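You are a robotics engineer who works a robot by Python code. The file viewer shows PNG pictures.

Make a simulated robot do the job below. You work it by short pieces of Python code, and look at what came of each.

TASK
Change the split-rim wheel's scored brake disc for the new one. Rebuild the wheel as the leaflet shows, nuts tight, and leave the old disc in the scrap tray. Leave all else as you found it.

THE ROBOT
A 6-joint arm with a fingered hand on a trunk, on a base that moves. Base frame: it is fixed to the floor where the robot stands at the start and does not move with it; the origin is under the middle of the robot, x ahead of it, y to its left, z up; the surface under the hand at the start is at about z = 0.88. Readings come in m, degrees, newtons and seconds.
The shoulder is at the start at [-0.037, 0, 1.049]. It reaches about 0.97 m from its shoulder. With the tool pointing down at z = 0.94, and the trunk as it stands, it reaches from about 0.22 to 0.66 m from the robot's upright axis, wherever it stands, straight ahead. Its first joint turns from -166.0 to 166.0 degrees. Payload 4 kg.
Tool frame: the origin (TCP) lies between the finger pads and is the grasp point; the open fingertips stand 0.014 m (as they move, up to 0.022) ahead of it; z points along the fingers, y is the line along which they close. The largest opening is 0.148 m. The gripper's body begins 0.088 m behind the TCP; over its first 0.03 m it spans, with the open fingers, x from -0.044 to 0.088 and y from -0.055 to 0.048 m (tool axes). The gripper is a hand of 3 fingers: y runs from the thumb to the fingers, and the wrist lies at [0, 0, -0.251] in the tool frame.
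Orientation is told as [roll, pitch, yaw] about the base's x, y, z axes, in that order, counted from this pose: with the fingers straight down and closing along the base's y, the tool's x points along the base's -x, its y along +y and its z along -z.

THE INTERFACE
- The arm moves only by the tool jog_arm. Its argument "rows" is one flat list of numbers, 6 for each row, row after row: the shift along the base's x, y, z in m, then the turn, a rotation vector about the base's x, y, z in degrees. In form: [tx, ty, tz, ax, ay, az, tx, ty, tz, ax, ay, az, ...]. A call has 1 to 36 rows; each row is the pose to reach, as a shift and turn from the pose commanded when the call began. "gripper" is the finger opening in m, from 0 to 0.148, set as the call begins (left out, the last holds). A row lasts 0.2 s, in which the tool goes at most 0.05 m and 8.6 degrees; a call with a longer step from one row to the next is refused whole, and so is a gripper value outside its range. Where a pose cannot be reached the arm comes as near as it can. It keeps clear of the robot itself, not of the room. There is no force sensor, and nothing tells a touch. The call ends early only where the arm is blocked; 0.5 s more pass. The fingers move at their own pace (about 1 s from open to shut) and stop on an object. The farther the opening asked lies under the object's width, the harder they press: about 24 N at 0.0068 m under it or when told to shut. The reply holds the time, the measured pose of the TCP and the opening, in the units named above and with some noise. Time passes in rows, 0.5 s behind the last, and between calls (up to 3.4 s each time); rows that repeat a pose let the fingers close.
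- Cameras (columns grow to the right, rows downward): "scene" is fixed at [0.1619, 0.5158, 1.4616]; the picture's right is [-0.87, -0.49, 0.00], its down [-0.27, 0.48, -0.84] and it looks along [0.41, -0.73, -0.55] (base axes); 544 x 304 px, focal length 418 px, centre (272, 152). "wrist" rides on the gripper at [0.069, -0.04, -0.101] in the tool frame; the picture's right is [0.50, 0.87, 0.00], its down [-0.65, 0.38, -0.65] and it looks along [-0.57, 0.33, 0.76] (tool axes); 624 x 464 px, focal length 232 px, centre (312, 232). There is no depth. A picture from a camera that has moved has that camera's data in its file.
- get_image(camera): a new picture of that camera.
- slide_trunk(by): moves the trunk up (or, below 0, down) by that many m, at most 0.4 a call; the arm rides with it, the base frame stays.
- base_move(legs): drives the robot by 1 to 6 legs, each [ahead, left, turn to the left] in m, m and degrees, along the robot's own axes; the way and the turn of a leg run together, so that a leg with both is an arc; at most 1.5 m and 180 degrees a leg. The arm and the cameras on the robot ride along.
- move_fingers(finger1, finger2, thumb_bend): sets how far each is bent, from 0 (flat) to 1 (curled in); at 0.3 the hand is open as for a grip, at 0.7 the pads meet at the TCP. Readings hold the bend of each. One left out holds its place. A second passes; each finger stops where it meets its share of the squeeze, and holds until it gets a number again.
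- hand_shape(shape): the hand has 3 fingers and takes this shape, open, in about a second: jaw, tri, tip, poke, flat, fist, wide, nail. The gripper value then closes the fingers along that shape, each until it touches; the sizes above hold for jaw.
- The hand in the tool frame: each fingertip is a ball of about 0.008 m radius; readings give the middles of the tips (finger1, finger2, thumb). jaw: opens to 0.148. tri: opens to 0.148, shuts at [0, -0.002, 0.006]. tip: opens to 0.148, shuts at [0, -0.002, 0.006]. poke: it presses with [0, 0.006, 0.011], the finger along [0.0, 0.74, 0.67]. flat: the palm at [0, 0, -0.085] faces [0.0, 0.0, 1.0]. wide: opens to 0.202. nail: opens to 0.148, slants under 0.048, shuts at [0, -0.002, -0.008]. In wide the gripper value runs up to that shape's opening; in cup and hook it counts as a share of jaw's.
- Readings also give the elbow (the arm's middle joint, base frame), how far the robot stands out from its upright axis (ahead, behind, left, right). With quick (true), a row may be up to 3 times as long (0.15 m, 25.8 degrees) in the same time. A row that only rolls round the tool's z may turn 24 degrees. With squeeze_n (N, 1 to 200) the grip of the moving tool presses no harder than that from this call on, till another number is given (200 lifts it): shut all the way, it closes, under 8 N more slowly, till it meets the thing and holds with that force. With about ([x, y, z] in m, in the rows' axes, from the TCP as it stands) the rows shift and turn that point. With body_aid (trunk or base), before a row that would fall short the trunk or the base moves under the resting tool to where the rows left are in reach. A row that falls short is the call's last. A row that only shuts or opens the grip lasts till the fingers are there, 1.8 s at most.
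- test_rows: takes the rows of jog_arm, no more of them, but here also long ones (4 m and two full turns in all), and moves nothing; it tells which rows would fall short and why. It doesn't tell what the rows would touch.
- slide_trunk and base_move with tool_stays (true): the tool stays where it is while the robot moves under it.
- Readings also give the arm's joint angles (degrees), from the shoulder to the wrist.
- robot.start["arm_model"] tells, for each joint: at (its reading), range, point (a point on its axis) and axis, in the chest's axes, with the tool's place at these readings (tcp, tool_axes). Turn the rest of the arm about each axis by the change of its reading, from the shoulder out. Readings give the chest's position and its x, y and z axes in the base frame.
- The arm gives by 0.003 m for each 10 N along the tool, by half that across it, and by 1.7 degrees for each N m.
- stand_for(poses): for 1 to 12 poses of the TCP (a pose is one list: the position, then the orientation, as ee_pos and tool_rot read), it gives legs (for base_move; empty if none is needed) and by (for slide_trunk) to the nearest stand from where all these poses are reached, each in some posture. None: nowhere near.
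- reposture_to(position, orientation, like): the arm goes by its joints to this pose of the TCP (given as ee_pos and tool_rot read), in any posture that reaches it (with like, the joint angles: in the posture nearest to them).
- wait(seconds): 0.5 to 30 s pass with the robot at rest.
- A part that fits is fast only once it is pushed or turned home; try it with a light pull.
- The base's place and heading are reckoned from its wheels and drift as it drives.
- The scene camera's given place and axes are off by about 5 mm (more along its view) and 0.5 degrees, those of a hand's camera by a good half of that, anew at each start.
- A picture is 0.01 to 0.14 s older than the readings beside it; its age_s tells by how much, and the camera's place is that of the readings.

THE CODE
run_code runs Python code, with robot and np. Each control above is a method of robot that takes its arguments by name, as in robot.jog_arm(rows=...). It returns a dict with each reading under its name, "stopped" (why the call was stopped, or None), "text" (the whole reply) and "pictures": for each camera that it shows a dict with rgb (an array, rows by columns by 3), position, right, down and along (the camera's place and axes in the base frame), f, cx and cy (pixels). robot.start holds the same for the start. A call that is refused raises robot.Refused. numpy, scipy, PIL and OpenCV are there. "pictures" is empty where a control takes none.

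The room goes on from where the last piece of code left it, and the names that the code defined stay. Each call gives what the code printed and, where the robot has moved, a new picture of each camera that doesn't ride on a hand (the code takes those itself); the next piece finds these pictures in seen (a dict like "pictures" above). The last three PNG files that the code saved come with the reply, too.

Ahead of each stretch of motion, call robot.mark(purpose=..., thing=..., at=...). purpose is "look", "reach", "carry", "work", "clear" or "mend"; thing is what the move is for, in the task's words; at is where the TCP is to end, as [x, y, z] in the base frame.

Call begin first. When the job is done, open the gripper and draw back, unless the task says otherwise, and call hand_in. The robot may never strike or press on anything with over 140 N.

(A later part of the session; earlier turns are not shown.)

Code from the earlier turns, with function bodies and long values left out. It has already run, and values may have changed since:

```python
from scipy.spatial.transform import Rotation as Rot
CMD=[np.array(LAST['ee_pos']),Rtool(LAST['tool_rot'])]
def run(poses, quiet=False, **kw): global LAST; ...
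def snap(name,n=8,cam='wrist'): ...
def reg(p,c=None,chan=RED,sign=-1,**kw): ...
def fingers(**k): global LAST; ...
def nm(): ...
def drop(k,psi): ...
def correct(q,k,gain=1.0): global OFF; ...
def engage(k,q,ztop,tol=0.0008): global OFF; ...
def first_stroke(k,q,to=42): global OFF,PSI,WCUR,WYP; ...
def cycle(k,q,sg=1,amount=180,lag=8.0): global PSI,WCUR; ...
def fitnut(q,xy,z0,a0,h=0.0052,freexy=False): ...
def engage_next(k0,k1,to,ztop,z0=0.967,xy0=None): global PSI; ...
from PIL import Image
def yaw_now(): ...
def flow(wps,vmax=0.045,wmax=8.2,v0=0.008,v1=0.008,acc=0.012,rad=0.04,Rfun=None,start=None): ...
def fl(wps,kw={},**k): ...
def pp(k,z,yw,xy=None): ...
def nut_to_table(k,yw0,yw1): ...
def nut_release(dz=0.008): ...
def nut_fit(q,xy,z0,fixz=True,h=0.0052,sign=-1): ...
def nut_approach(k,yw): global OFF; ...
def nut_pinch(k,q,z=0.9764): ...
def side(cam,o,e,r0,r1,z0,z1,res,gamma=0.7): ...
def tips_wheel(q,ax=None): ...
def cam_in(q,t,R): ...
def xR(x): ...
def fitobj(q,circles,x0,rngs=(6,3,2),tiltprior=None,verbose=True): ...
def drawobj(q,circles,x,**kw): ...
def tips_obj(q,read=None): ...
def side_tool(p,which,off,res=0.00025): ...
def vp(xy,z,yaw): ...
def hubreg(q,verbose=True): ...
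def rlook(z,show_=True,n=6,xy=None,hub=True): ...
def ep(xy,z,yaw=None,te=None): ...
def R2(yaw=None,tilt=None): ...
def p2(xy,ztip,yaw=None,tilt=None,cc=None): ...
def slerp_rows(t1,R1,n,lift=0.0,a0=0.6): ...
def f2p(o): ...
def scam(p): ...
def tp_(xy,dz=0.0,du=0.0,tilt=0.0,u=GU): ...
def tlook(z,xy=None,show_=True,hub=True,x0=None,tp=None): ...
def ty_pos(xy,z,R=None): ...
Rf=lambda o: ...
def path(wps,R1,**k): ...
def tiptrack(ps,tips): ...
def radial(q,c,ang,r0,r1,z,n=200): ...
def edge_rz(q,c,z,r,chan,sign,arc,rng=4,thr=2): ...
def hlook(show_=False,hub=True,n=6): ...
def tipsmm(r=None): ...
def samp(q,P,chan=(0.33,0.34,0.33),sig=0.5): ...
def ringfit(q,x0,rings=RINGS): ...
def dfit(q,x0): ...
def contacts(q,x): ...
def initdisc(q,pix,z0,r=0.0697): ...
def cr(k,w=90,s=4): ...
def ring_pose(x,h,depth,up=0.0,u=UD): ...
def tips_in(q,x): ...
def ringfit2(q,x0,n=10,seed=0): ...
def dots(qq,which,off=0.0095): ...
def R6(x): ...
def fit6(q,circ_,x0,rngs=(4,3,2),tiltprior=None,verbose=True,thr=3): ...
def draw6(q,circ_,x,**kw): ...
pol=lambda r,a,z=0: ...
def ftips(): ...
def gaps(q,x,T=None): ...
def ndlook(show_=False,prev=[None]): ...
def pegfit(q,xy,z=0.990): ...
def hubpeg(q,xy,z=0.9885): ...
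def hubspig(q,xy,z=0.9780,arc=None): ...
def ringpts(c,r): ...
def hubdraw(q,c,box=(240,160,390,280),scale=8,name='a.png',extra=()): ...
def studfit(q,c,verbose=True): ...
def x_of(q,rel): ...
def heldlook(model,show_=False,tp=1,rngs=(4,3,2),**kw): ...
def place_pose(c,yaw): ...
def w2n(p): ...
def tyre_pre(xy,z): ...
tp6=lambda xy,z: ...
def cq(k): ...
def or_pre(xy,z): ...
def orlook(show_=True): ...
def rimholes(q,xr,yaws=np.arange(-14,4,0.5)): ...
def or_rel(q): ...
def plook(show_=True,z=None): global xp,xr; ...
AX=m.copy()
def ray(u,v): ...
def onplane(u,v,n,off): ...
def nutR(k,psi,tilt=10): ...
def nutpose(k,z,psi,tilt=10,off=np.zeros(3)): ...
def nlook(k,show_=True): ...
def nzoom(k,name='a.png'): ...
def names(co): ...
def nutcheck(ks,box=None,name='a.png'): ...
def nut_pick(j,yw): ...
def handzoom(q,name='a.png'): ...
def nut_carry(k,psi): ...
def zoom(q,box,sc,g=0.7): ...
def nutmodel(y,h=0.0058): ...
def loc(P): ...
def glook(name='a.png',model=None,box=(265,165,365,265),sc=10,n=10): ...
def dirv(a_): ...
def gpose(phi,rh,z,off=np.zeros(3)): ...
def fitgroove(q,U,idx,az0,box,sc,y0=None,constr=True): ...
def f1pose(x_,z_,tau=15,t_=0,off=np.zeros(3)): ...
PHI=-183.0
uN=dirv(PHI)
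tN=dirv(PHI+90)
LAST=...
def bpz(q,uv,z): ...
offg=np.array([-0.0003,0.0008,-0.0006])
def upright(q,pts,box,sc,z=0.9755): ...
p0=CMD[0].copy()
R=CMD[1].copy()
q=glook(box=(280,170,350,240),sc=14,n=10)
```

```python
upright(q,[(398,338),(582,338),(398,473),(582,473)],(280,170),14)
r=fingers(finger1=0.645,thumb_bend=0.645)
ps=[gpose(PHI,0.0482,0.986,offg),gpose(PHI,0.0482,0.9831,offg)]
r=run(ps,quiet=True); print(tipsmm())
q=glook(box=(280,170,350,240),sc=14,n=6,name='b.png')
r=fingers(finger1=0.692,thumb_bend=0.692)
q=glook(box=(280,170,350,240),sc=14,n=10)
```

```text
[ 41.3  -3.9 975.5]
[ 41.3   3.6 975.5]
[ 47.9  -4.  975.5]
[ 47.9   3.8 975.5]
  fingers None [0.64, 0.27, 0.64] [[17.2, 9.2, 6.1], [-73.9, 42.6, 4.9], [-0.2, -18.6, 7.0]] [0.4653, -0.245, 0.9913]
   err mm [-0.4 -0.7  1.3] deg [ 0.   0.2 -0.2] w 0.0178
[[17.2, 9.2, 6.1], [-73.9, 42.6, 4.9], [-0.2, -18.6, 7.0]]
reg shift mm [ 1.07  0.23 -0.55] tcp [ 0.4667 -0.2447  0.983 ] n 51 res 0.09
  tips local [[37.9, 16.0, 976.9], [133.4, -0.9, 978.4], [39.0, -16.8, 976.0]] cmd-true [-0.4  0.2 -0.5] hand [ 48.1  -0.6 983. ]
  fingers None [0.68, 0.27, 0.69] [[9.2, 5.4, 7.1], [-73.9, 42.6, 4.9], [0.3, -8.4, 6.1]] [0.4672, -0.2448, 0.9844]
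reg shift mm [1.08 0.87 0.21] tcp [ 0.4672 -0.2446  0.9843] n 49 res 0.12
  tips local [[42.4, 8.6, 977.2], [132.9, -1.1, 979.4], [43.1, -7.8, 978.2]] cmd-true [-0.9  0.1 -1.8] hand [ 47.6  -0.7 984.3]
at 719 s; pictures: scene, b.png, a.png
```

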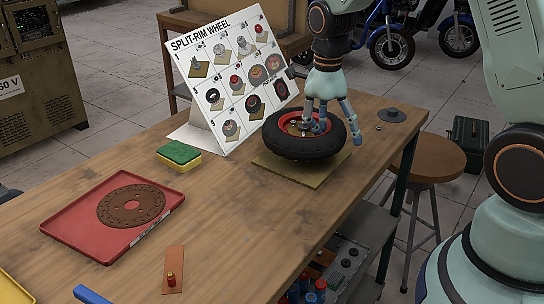

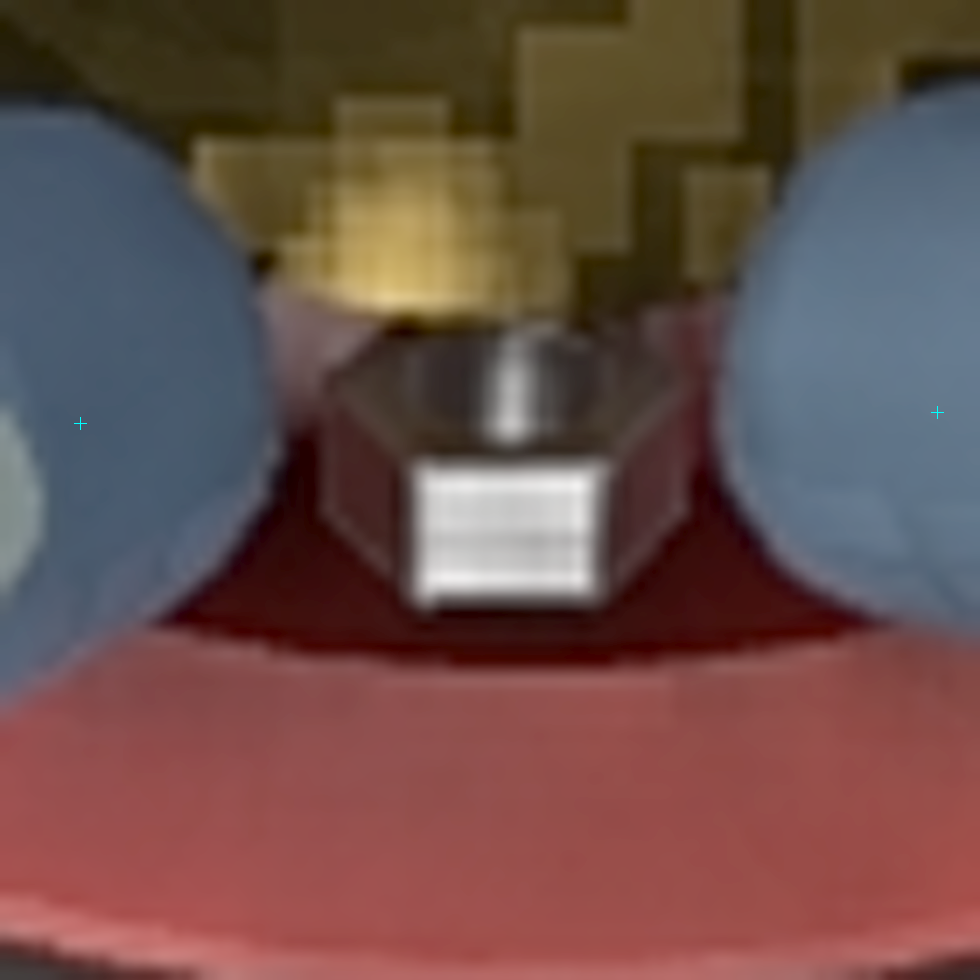

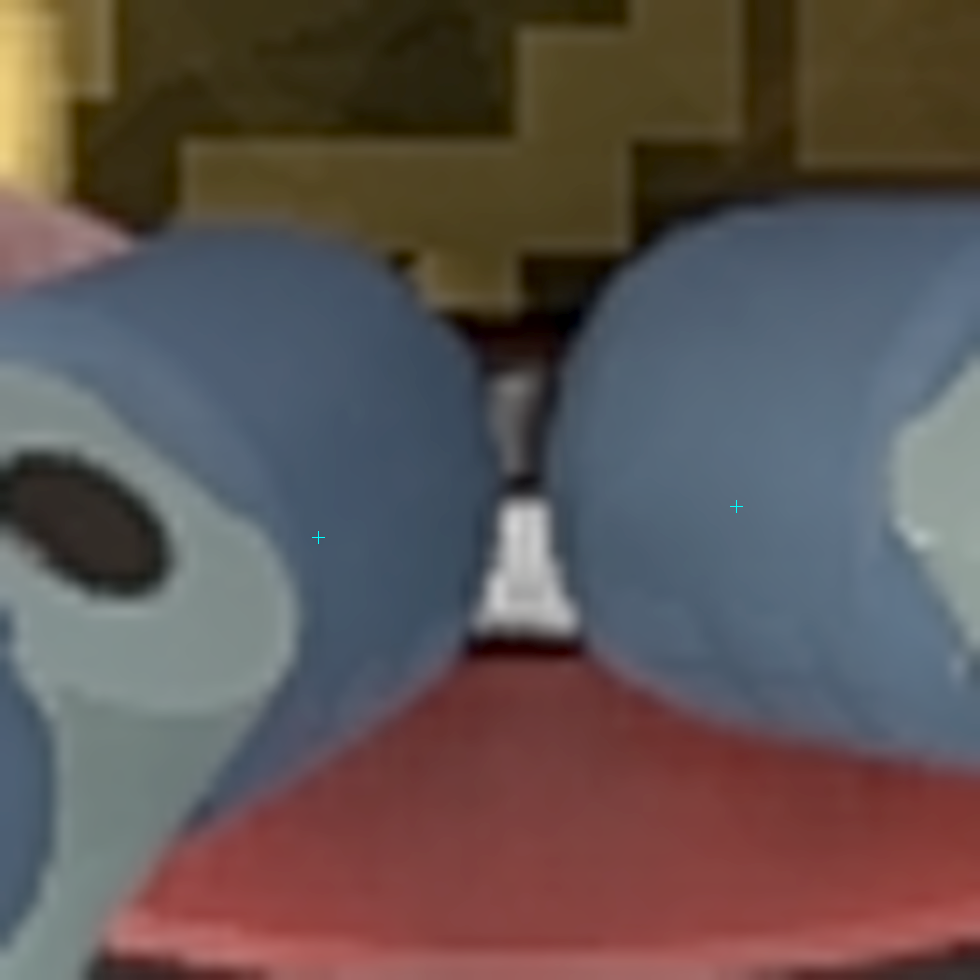

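```python
p0=CMD[0].copy(); R=CMD[1].copy()
r=run([(p0+[0,0,0.003]-0.0003*uN,R),(p0+[0,0,0.0075]-0.001*uN,R)],quiet=True); print(LAST['bend'],tipsmm())
q=glook(box=(280,170,350,240),sc=14,n=10)
```

```text
err mm [-0.8  0.7  1.1] deg [ 0.1  0.2 -0.3] w 0.0029
[0.69, 0.27, 0.69] [[7.2, 4.8, 5.4], [-73.9, 42.6, 4.9], [-0.1, -11.3, 5.8]]
reg shift mm [ 0.63 -0.91 -0.61] tcp [ 0.4674 -0.2444  0.9905] n 52 res 0.09
  tips local [[43.7, 6.8, 985.0], [132.8, -1.4, 985.8], [41.9, -10.7, 984.6]] cmd-true [-0.1 -0.1 -0.5] hand [ 47.4  -0.9 990.5]
at 720 s; pictures: scene, a.png
```

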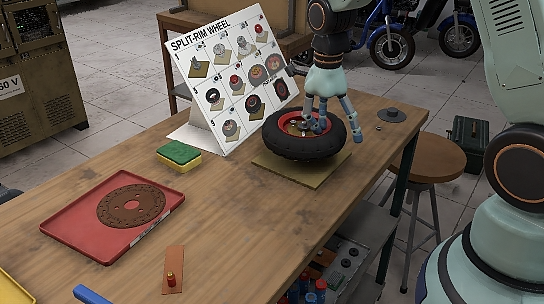

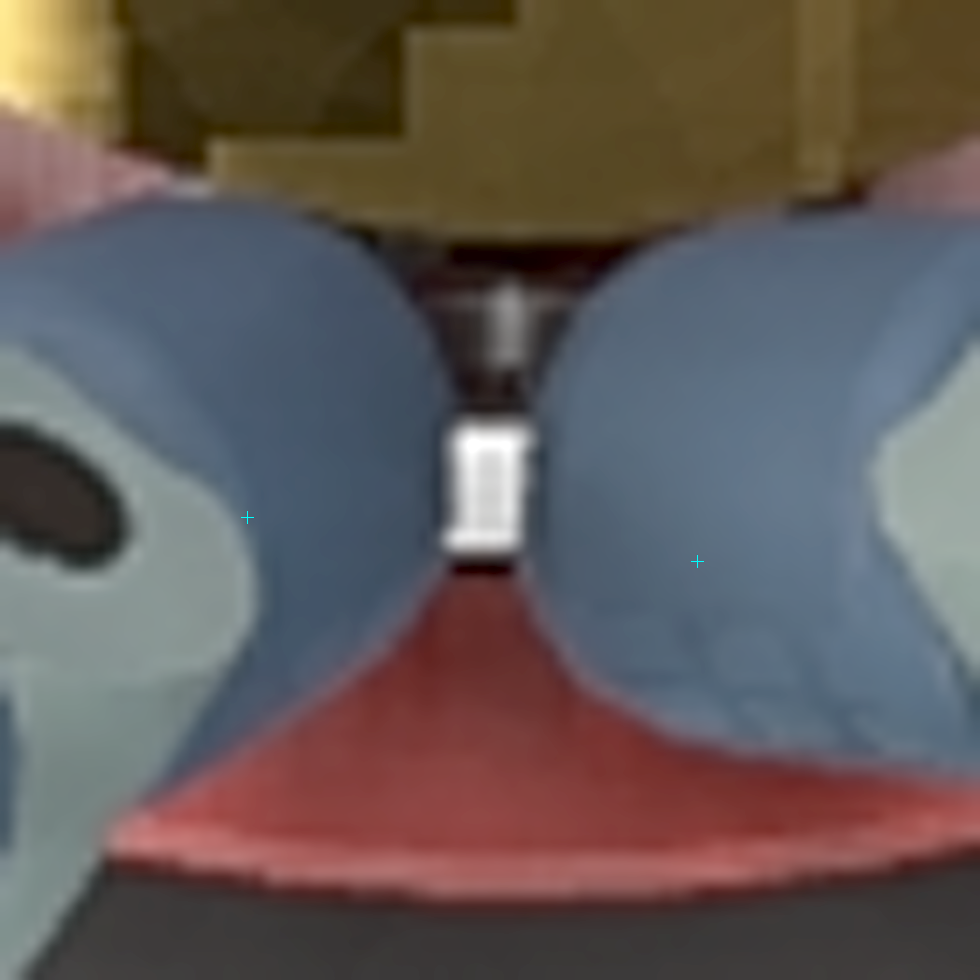

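```python
upright(q,[(490,418),(490,558)],(280,170),14)
p0=CMD[0].copy()
robot.mark(purpose='mend',thing='nut',at=[float(v) for v in gpose(PHI,0.003,0.987)[0]])
r=run([(p0+[0,0,0.008],CMD[1]),(p0+[0,0,0.014],CMD[1])],quiet=True)
offg=np.array([-0.0003,0.0005,-0.0004])
ps=[gpose(PHI,x_,z_,offg) for x_,z_ in ((0.044,1.004),(0.036,1.004),(0.026,1.004),(0.018,1.004),(0.0135,1.002),(0.0125,0.998),(0.0125,0.9945))]
r=run(ps,quiet=True,gripper=0.052); print(tipsmm(),LAST['bend'])
q=glook(box=(275,190,355,270),sc=12,n=10)
```

```text
[ 43.2  -1.2 975.5]
[ 50.3  -1.2 975.5]
   err mm [-0.5 -0.9 -0.2] deg [ 0.1  0.2 -0.3] w 0.0025
   err mm [ 0.5 -0.8 -0.3] deg [ 0.1  0.2 -0.3] w 0.0563
[[26.7, 15.7, -7.5], [-29.9, 17.9, -1.1], [-0.7, -33.2, -3.4]] [0.61, 0.57, 0.47]
reg shift mm [ 0.82  0.6  -0.19] tcp [ 0.502  -0.2467  0.9931] n 71 res 0.12
  tips local [[-2.5, 26.5, 1000.5], [47.6, -0.1, 994.3], [-3.4, -29.5, 996.5]] cmd-true [-0.1 -0.   1. ] hand [ 12.7  -0.5 993.1]
at 723 s; pictures: scene, a.png
```

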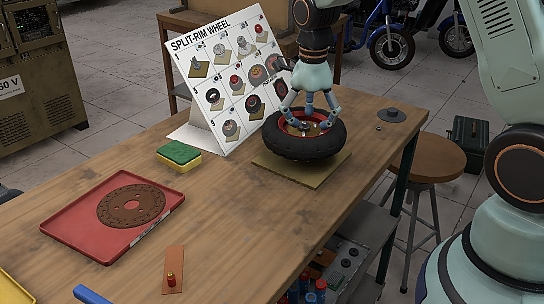

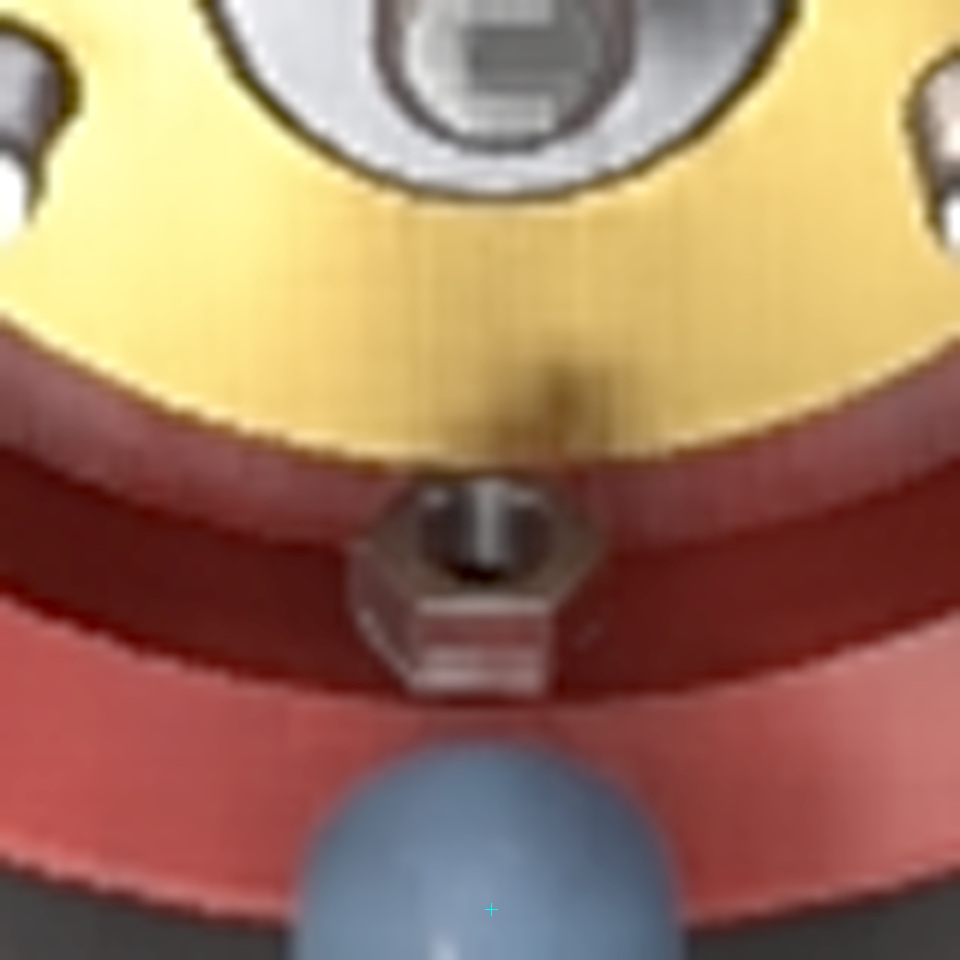

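```python
upright(q,[(418,598),(555,598),(412,695),(552,695)],(275,190),12)
p0=CMD[0].copy(); R=CMD[1].copy()
r=run([(p0+[0,0,-0.005]-0.0004*tN,R),(p0+[0,0,-0.0085]-0.0008*tN,R)],quiet=True); print(tipsmm(),LAST['bend'])
q=glook(box=(275,205,355,285),sc=12,n=10)
```

```text
[ 42.6  -4.1 975.5]
[ 42.6   3.7 975.5]
[ 50.3  -4.5 975.5]
[ 50.3   3.7 975.5]
   err mm [0.7 0.4 0.1] deg [ 0.1  0.2 -0.3] w 0.0507
[[28.6, 17.2, -6.4], [-30.1, 17.0, -5.8], [-0.4, -34.0, -6.0]] [0.59, 0.59, 0.49]
reg shift mm [ 0.05  0.5  -0.23] tcp [ 0.5024 -0.2461  0.9851] n 71 res 0.1
  tips local [[-3.6, 28.2, 991.4], [47.0, -1.5, 990.9], [-4.4, -30.6, 991.0]] cmd-true [-0.4  0.3  0.5] hand [ 12.4  -1.  985.1]
at 723 s; pictures: scene, a.png
```

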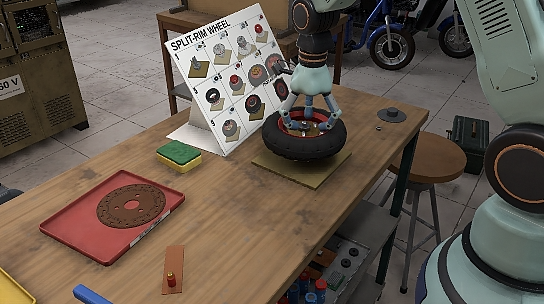

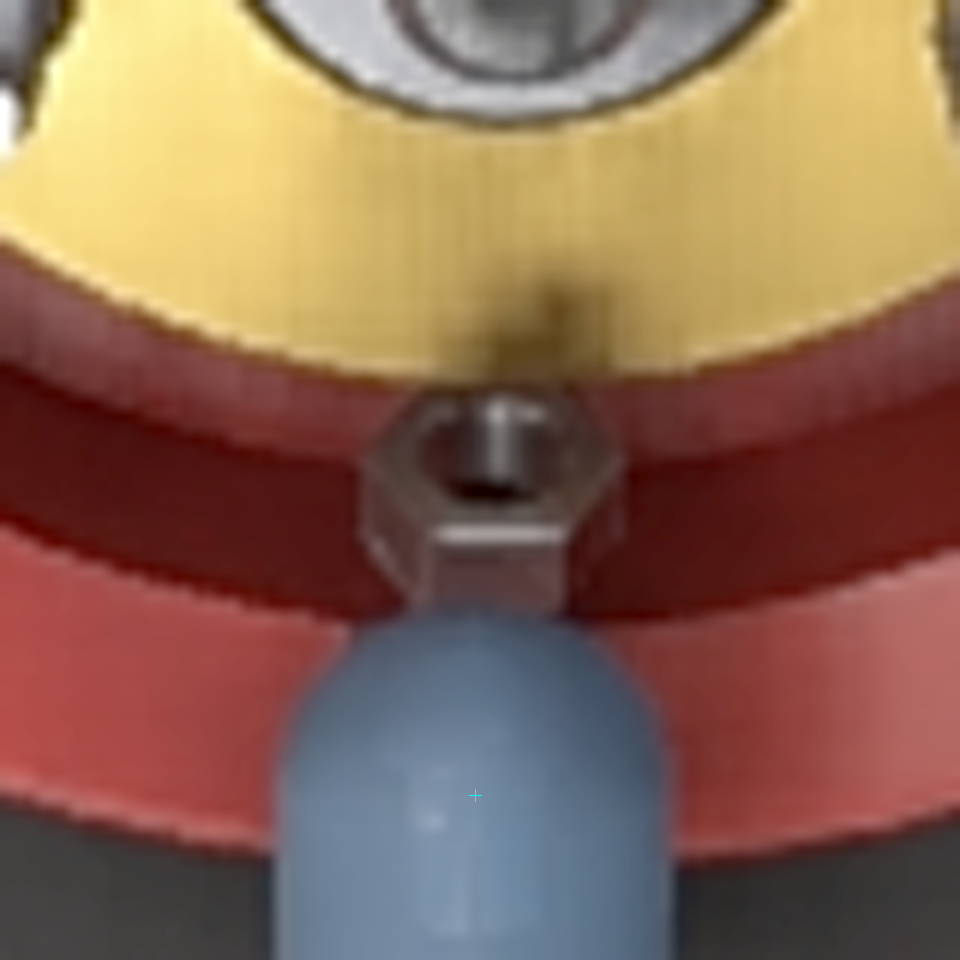

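```python
p0=CMD[0].copy(); R=CMD[1].copy()
r=run([(p0+[0,0,0.009]+0.0006*tN,R)],quiet=True)
r=fingers(finger2=0.558)
if r['fingertips'][1][2]<0.004: r=robot.wait(seconds=0.7); LAST=r; print(tipsmm(),r['bend'])
q=glook(box=(275,195,355,275),sc=12,n=10)
```

```text
err mm [ 1.2 -0.4  0.8] deg [ 0.1  0.2 -0.3] w 0.0507
  fingers None [0.59, 0.56, 0.47] [[28.6, 17.2, -6.4], [-30.3, 16.6, 5.2], [-0.4, -34.0, -6.0]] [0.5034, -0.2466, 0.9952]
reg shift mm [-0.72 -0.27 -0.62] tcp [ 0.5023 -0.2473  0.9943] n 72 res 0.1
  tips local [[-3.7, 29.4, 1000.7], [46.9, -0.8, 989.2], [-4.4, -29.4, 1000.3]] cmd-true [-0.4  0.8  0.3] hand [ 12.4   0.1 994.3]
at 725 s; pictures: scene, a.png
```

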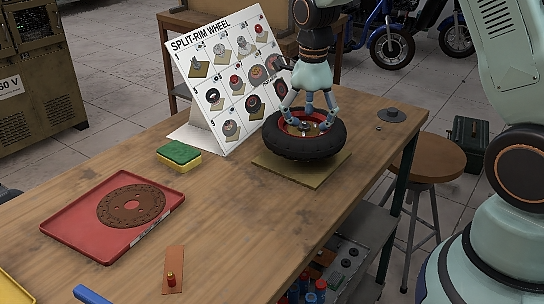

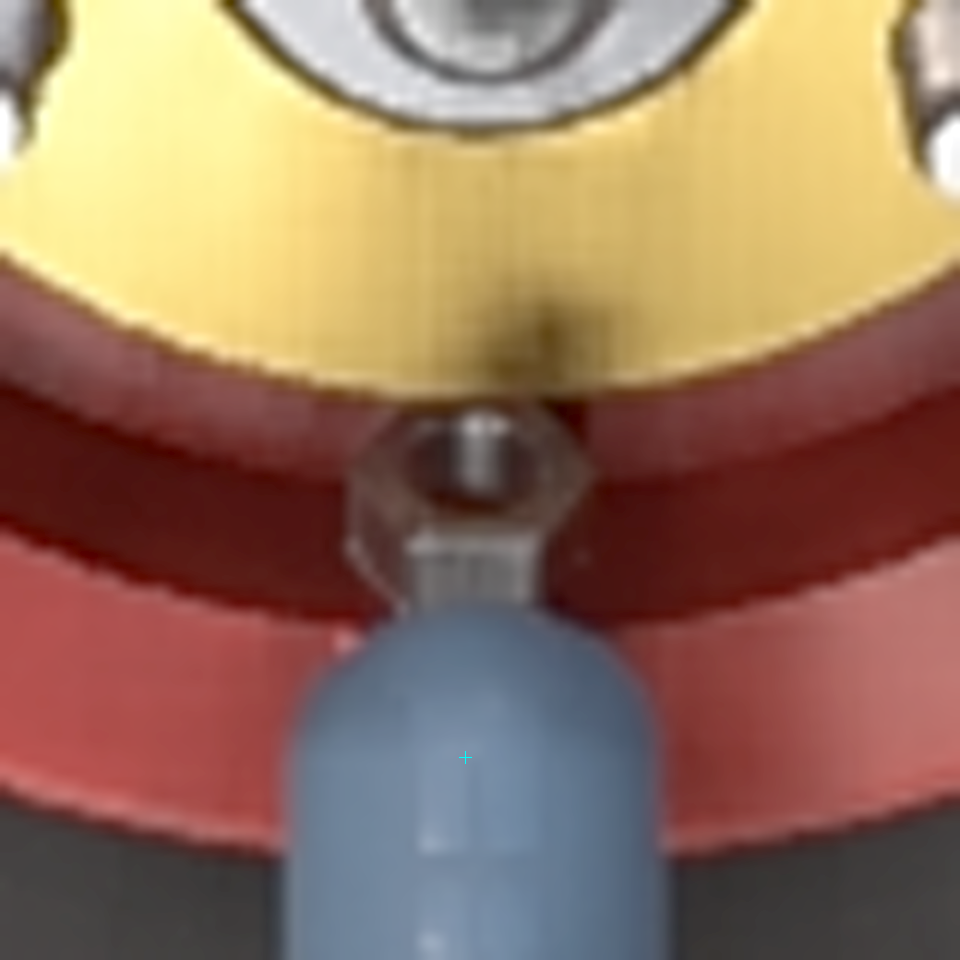

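```python
pF=CMD[0].copy(); R=CMD[1].copy()
def f2at(x_,z_): return (pF+(x_-46.9)*1e-3*uN+[0,0,(z_-989.2)*1e-3],R)
r=run([f2at(47.4,986),f2at(47.4,983.8),f2at(46.2,983.2),f2at(44.8,982.8),f2at(43.5,982.5)],quiet=True); print(tipsmm(),LAST['bend'])
q=glook(box=(275,195,355,275),sc=12,n=10)
```

```text
err mm [-0.8  0.4  3.8] deg [ 0.1  0.5 -0.3] w 0.0437
[[28.6, 17.2, -6.4], [-31.2, 18.4, 5.9], [-0.4, -34.0, -6.0]] [0.59, 0.55, 0.44]
reg shift mm [ 0.13  0.07 -1.08] tcp [ 0.5041 -0.2469  0.9904] n 71 res 0.1
  tips local [[-5.4, 28.9, 996.7], [46.9, -0.3, 984.9], [-6.3, -29.9, 996.3]] cmd-true [ 1.2  0.2 -2.5] hand [ 10.6  -0.4 990.4]
at 727 s; pictures: scene, a.png
```

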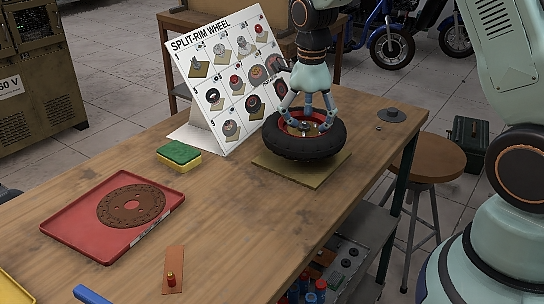

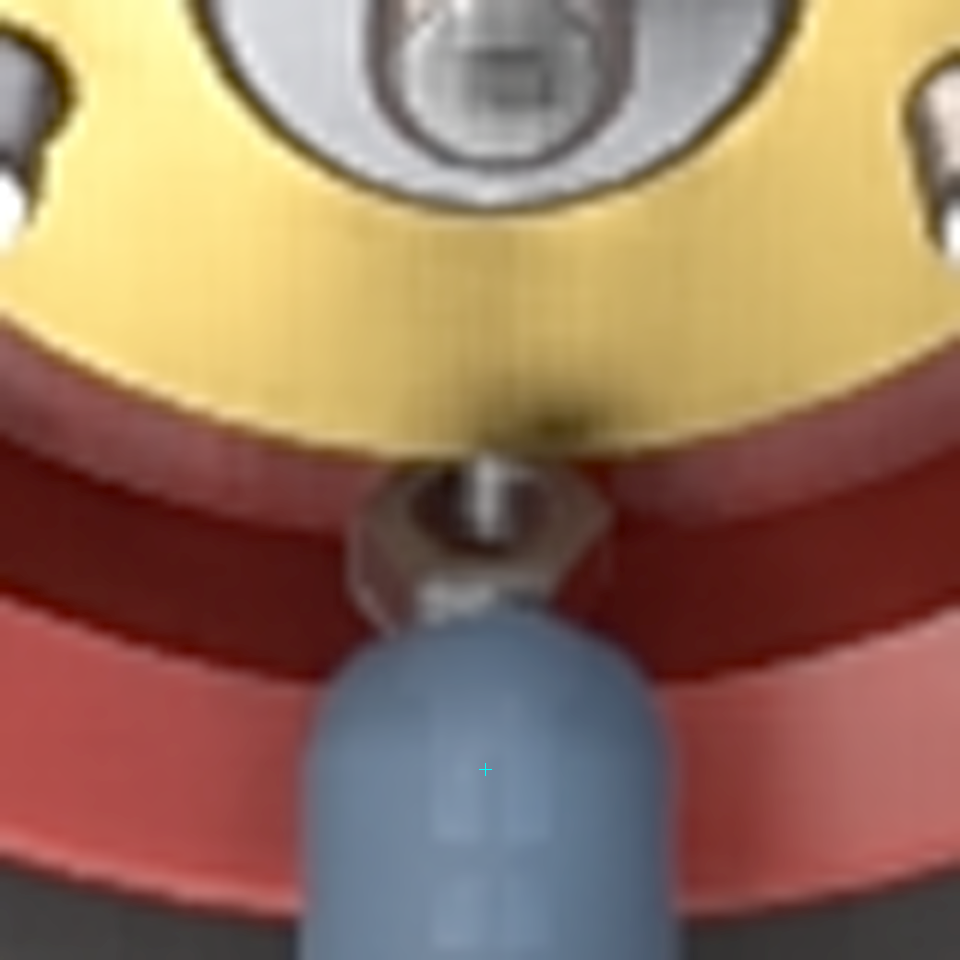

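```python
r=run([f2at(42.8,983.6),f2at(41.5,983.6),f2at(40.2,983.6)],quiet=True); print(tipsmm(),LAST['bend'])
q=glook(box=(275,195,355,275),sc=12,n=10)
```

```text
err mm [-0.  -0.3 -0.5] deg [-0.   0.1 -0.3] w 0.0437
[[28.6, 17.2, -6.4], [-30.2, 18.3, 5.9], [-0.4, -34.0, -6.0]] [0.59, 0.55, 0.44]
reg shift mm [ 0.48  0.12 -0.46] tcp [ 0.5088 -0.2471  0.988 ] n 69 res 0.15
  tips local [[-10.1, 28.9, 994.3], [41.2, 0.2, 982.2], [-10.9, -29.9, 993.9]] cmd-true [-0.2  0.3  1. ] hand [  5.9  -0.4 988. ]
at 729 s; pictures: scene, a.png
```

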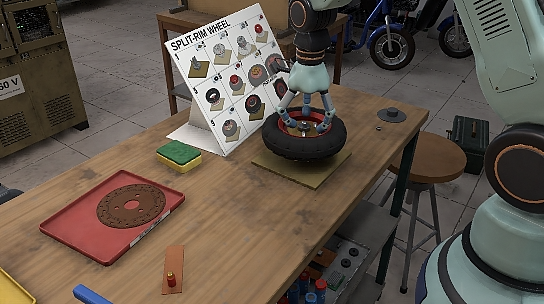

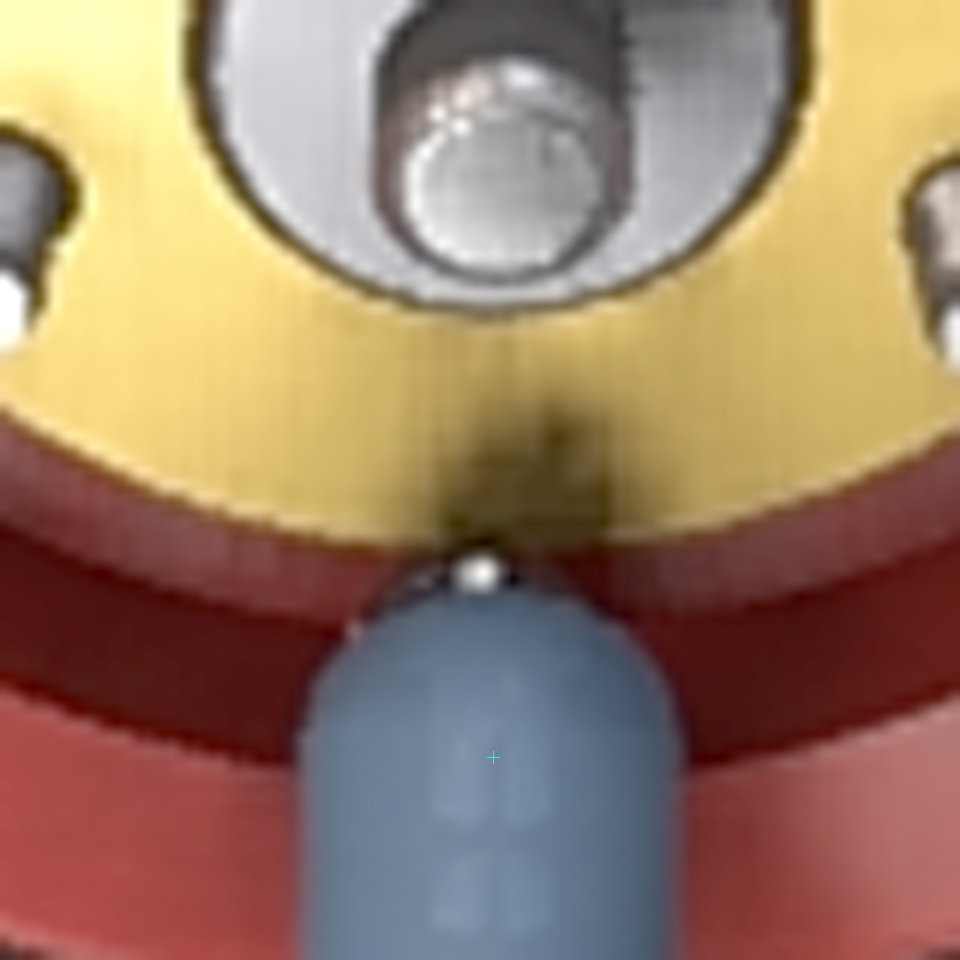

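```python
p=snap(nm(),24); q=reg(p)
Image.fromarray(zoom(q,(295,230,335,265),26,g=0.5)).save('a.png')
s=snap(nm(),24,'scene'); Image.fromarray(zoom(s,(300,112,335,140),30,g=0.7)).save('b.png')
```

```text
reg shift mm [ 0.49  0.14 -0.46] tcp [ 0.5088 -0.2471  0.988 ] n 69 res 0.14
at 729 s; pictures: a.png, b.png
```

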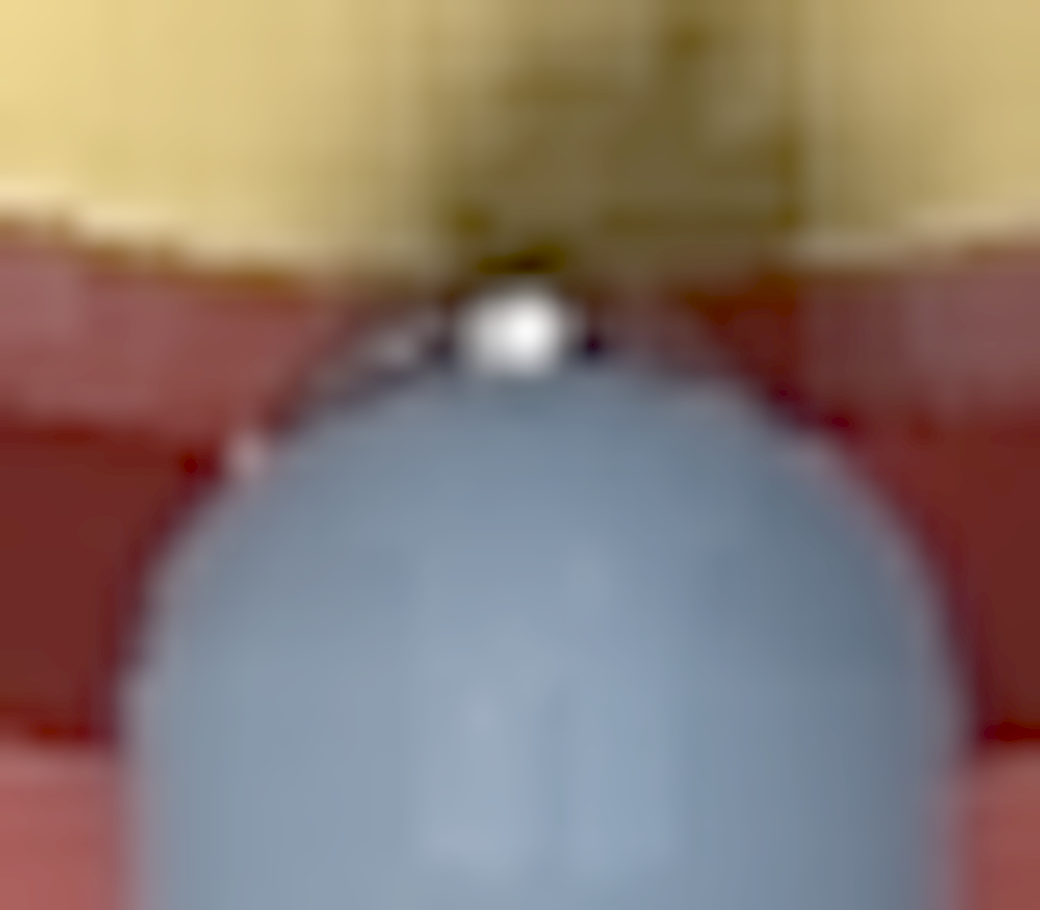

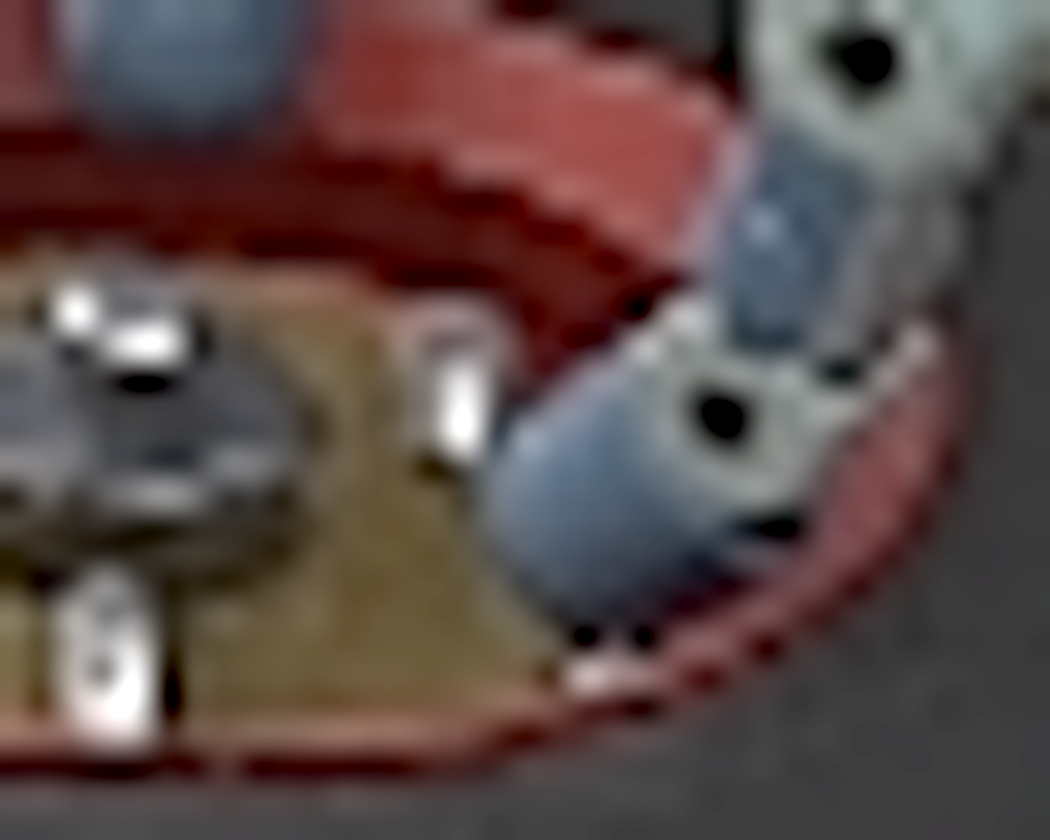

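```python
r=run([f2at(40.2,987),f2at(44,991),f2at(47,992)],quiet=True); print(tipsmm(),LAST['bend'])
q=glook(box=(290,210,340,260),sc=20,n=20)
```

```text
err mm [-0.  -0.6 -1. ] deg [ 0.   0.  -0.3] w 0.0437
[[28.6, 17.2, -6.4], [-31.6, 18.0, 4.7], [-0.4, -34.0, -6.0]] [0.59, 0.55, 0.43]
reg shift mm [0.38 0.22 0.07] tcp [ 0.5016 -0.2471  0.9971] n 74 res 0.1
  tips local [[-2.9, 29.2, 1003.5], [49.5, -0.4, 992.4], [-3.7, -29.7, 1003.0]] cmd-true [0.2 0.6 0.3] hand [ 13.1  -0.1 997.1]
at 729 s; pictures: scene, a.png
```

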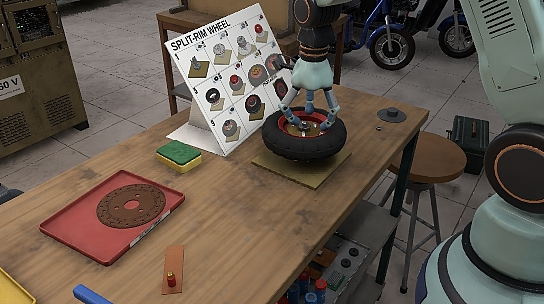

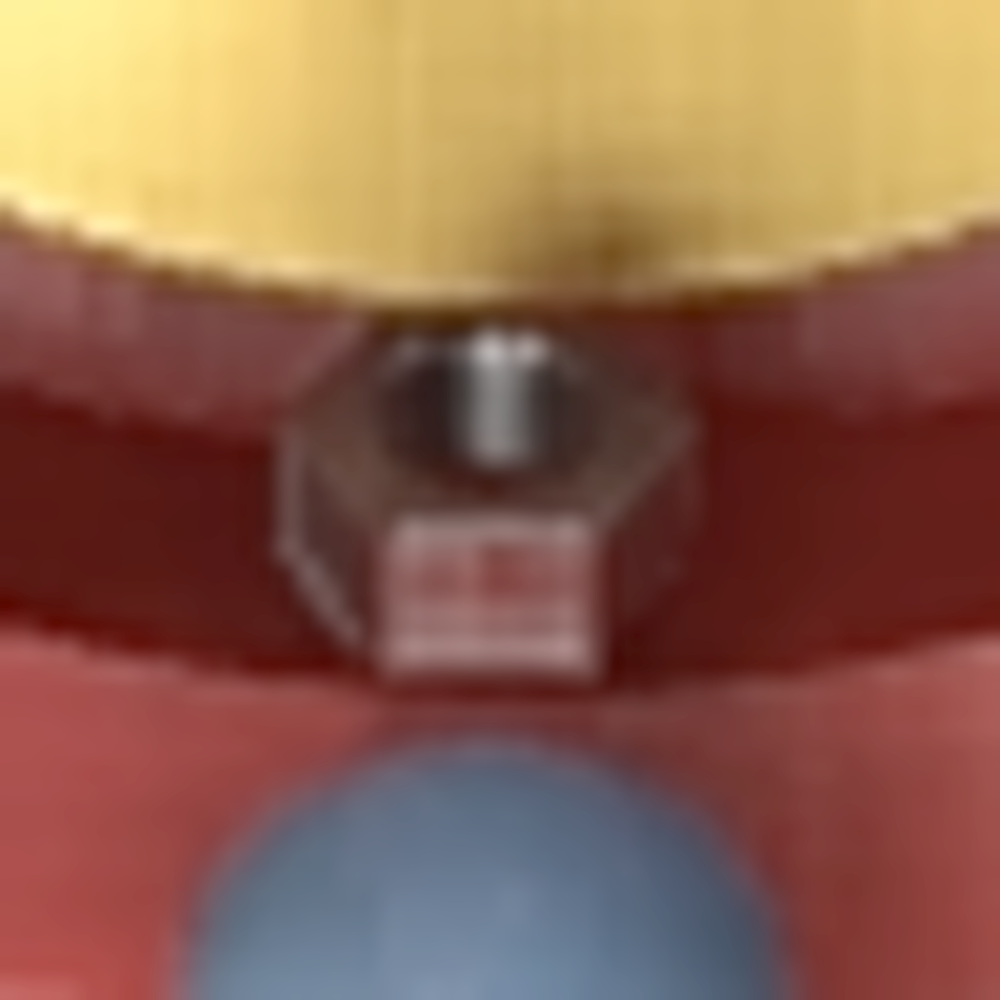

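```python
box=(290,210,340,260)
def oncyl(q,uv,r_):
    zs=np.linspace(0.95,0.99,401); Pz=np.array([bpz(q,uv,z) for z in zs]); rr=np.hypot(*(Pz[:,:2]-AX).T); i=np.argmin(np.abs(rr-r_)); return np.round(loc(Pz[i])[0],1)
for nm_,uv,r_ in (('floor/wall L',(100,410),0.051),('floor/wall R',(880,410),0.051),('wall top L',(150,665),0.051),('wall top R',(850,665),0.051),('plate edge',(480,305),0.04)):
    print(nm_,oncyl(q,np.array(uv)/20+box[:2],r_))
for z in (0.9755,0.9745,0.9735): upright(q,[(492,512),(492,682)],box,20,z)
Image.fromarray(zoom(q,(230,180,400,290),7,g=0.55)).save('a.png')
```

```text
floor/wall L [ 48.7 -15.  962.7]
floor/wall R [ 49.   14.4 962.5]
wall top L [ 49.4 -12.5 975.9]
wall top R [ 49.5  12.4 975.9]
plate edge [ 40.   -0.7 967.2]
[ 42.5  -0.4 975.5]
[ 50.7  -0.3 975.5]
[ 43.4  -0.3 974.5]
[ 51.6  -0.3 974.5]
[ 44.3  -0.3 973.5]
[ 52.6  -0.3 973.5]
at 729 s; pictures: a.png
```

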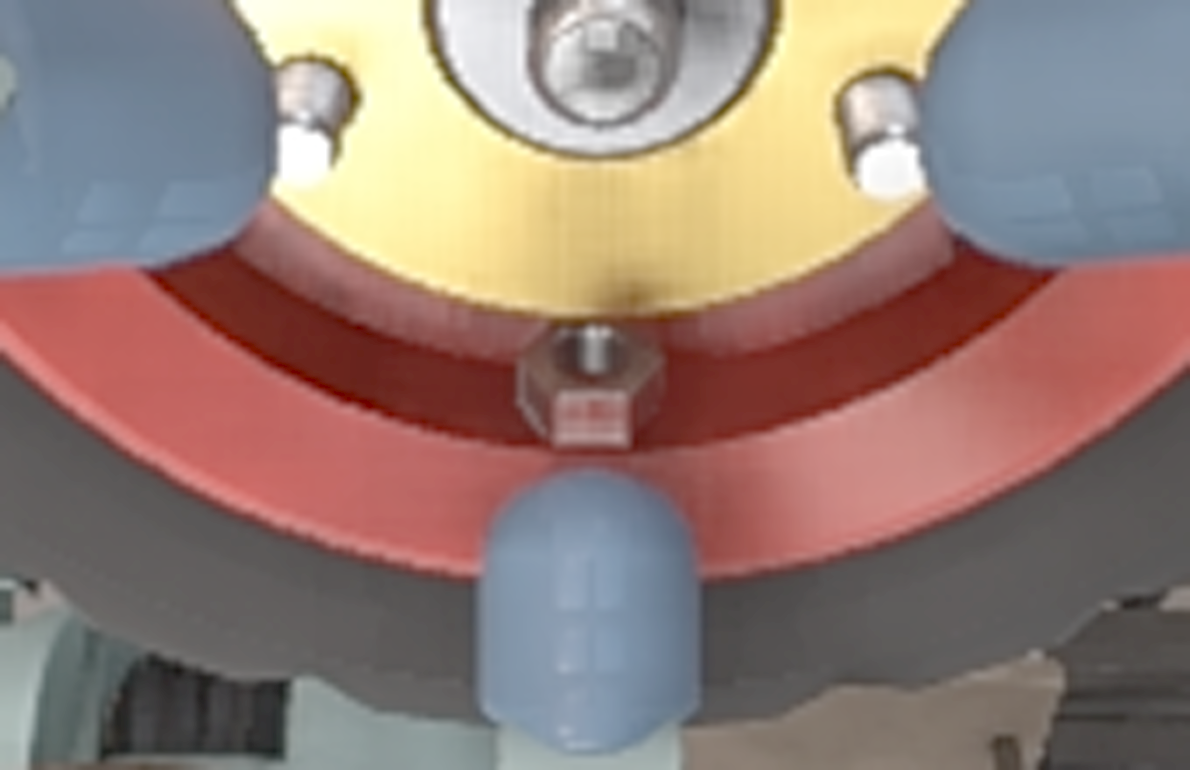

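```python
def f2b(x_,z_): return f2at(x_-2.0,z_+0.1)
r=run([f2b(46,988),f2b(45.5,984.5),f2b(45,983.4),f2b(43,983.3),f2b(41,983.3),f2b(39,983.2),f2b(37,983)],quiet=True); print(tipsmm(),LAST['bend'])
q=glook(box=(285,205,345,265),sc=16,n=10,name='b.png')
r=run([f2b(36.8,987),f2b(40,991),f2b(47,992)],quiet=True); print(tipsmm(),LAST['bend'])
q=glook(box=(290,205,340,255),sc=20,n=16)
```

```text
err mm [-0.7 -0.7  0.9] deg [-0.   0.1 -0.3] w 0.0437
[[28.6, 17.2, -6.4], [-32.3, 19.2, 6.7], [-0.4, -34.0, -6.0]] [0.59, 0.54, 0.44]
reg shift mm [ 0.35  1.28 -0.87] tcp [ 0.5134 -0.2477  0.9889] n 69 res 0.16
  tips local [[-14.7, 29.3, 995.3], [38.9, 0.3, 982.3], [-15.5, -29.6, 994.9]] cmd-true [ 0.4  0.7 -0.4] hand [  1.3  -0.  988.9]
   err mm [ 0.3 -0.5  1.9] deg [ 0.   0.  -0.3] w 0.0439
[[28.6, 17.2, -6.4], [-31.1, 18.3, 6.4], [-0.4, -34.0, -6.0]] [0.59, 0.55, 0.43]
reg shift mm [ 1.2   0.61 -1.31] tcp [ 0.505  -0.2466  0.998 ] n 74 res 0.09
  tips local [[-6.3, 28.6, 1004.5], [45.8, -0.5, 991.7], [-7.1, -30.2, 1004.0]] cmd-true [-1.2  0.1 -0.5] hand [  9.7  -0.7 998. ]
at 732 s; pictures: scene, b.png, a.png
```

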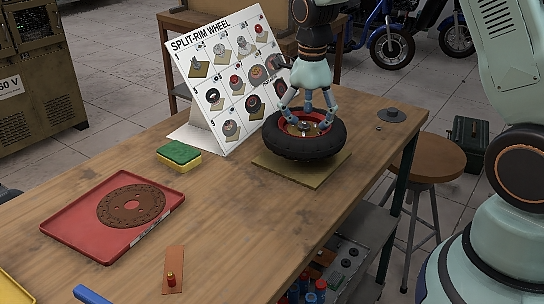

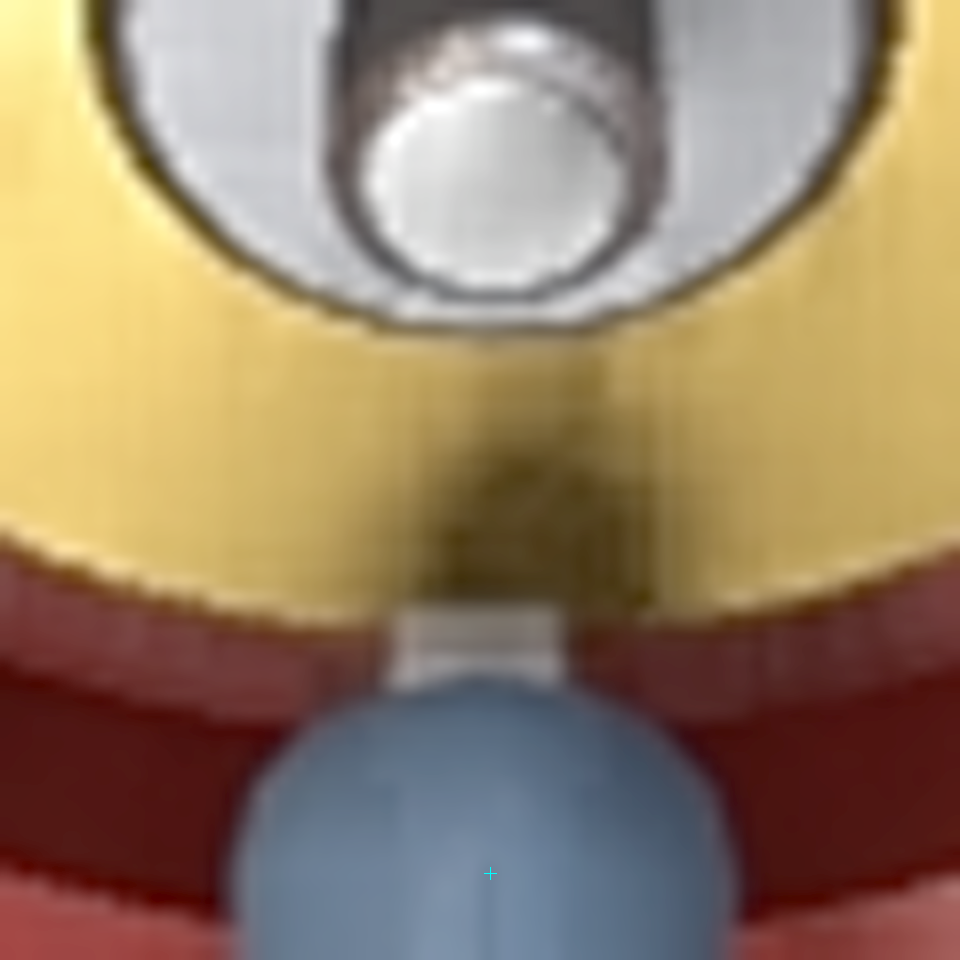

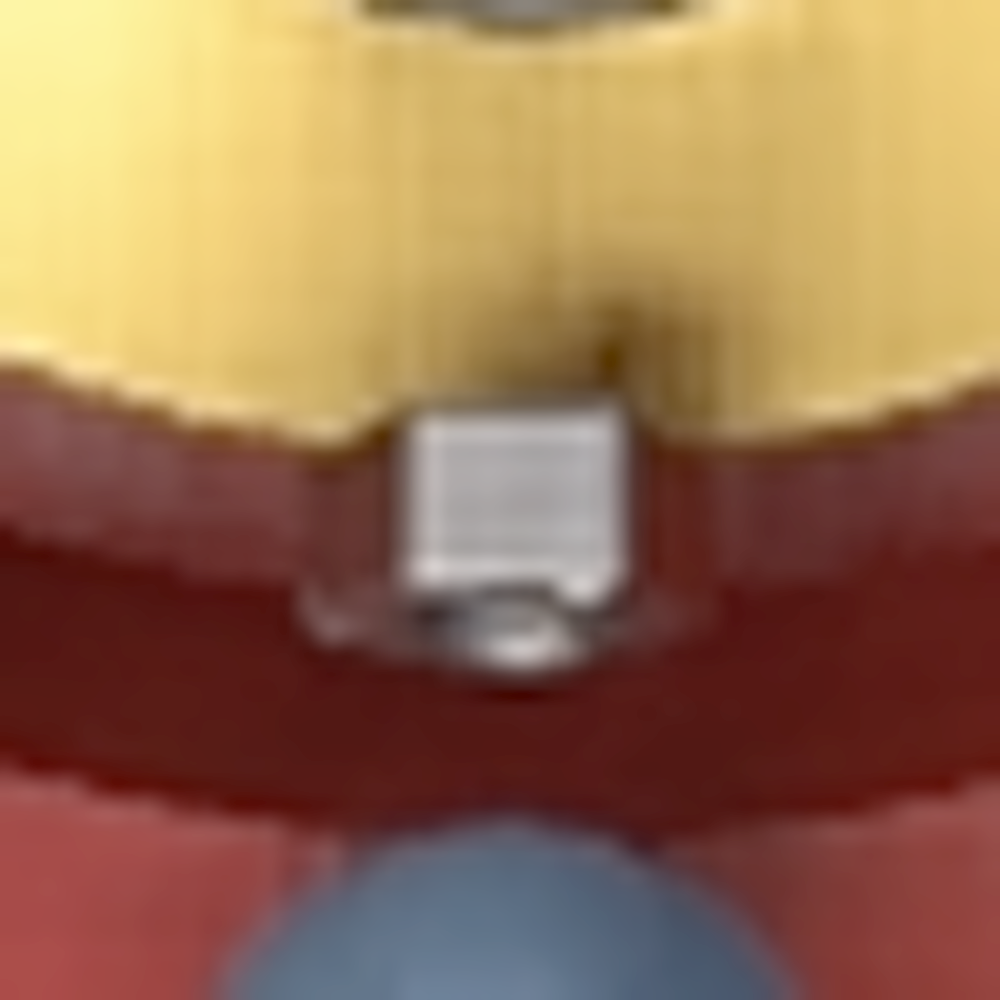

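```python
def nutmodel(y,h=0.0065):
    Rm=Rot.from_rotvec(y[3:6],degrees=True).as_matrix(); th=np.radians(60*np.arange(6))
    ring=np.stack([np.cos(th),np.sin(th),0*th],-1)*0.0075
    return y[:3]*1e-3+np.vstack([ring+[0,0,h/2],ring-[0,0,h/2]])@Rm.T
yN,Pm,AZN=fitgroove(q,[(712,618),(624,592),(408,592),(305,622),(624,408),(408,408),(430,660),(600,660)],[1,2,3,4,8,9,5,0],177,(290,205,340,255),20)
```

```text
cost 0.8071692337125008 r 0.042196579147201145 az 176.83093246932398 z 0.9690245904447853 tilt 37.12121747703189 toward 176.94816962116226
[[49.3, 3.8, 967.7], [44.1, 7.5, 971.6], [39.0, 3.7, 975.5], [39.0, -3.8, 975.5], [44.2, -7.5, 971.6], [49.4, -3.7, 967.7], [45.4, 3.8, 962.5], [40.2, 7.5, 966.5], [35.0, 3.7, 970.4], [35.1, -3.8, 970.3], [40.3, -7.5, 966.4], [45.4, -3.7, 962.5]]
at 732 s; pictures: a.png
```

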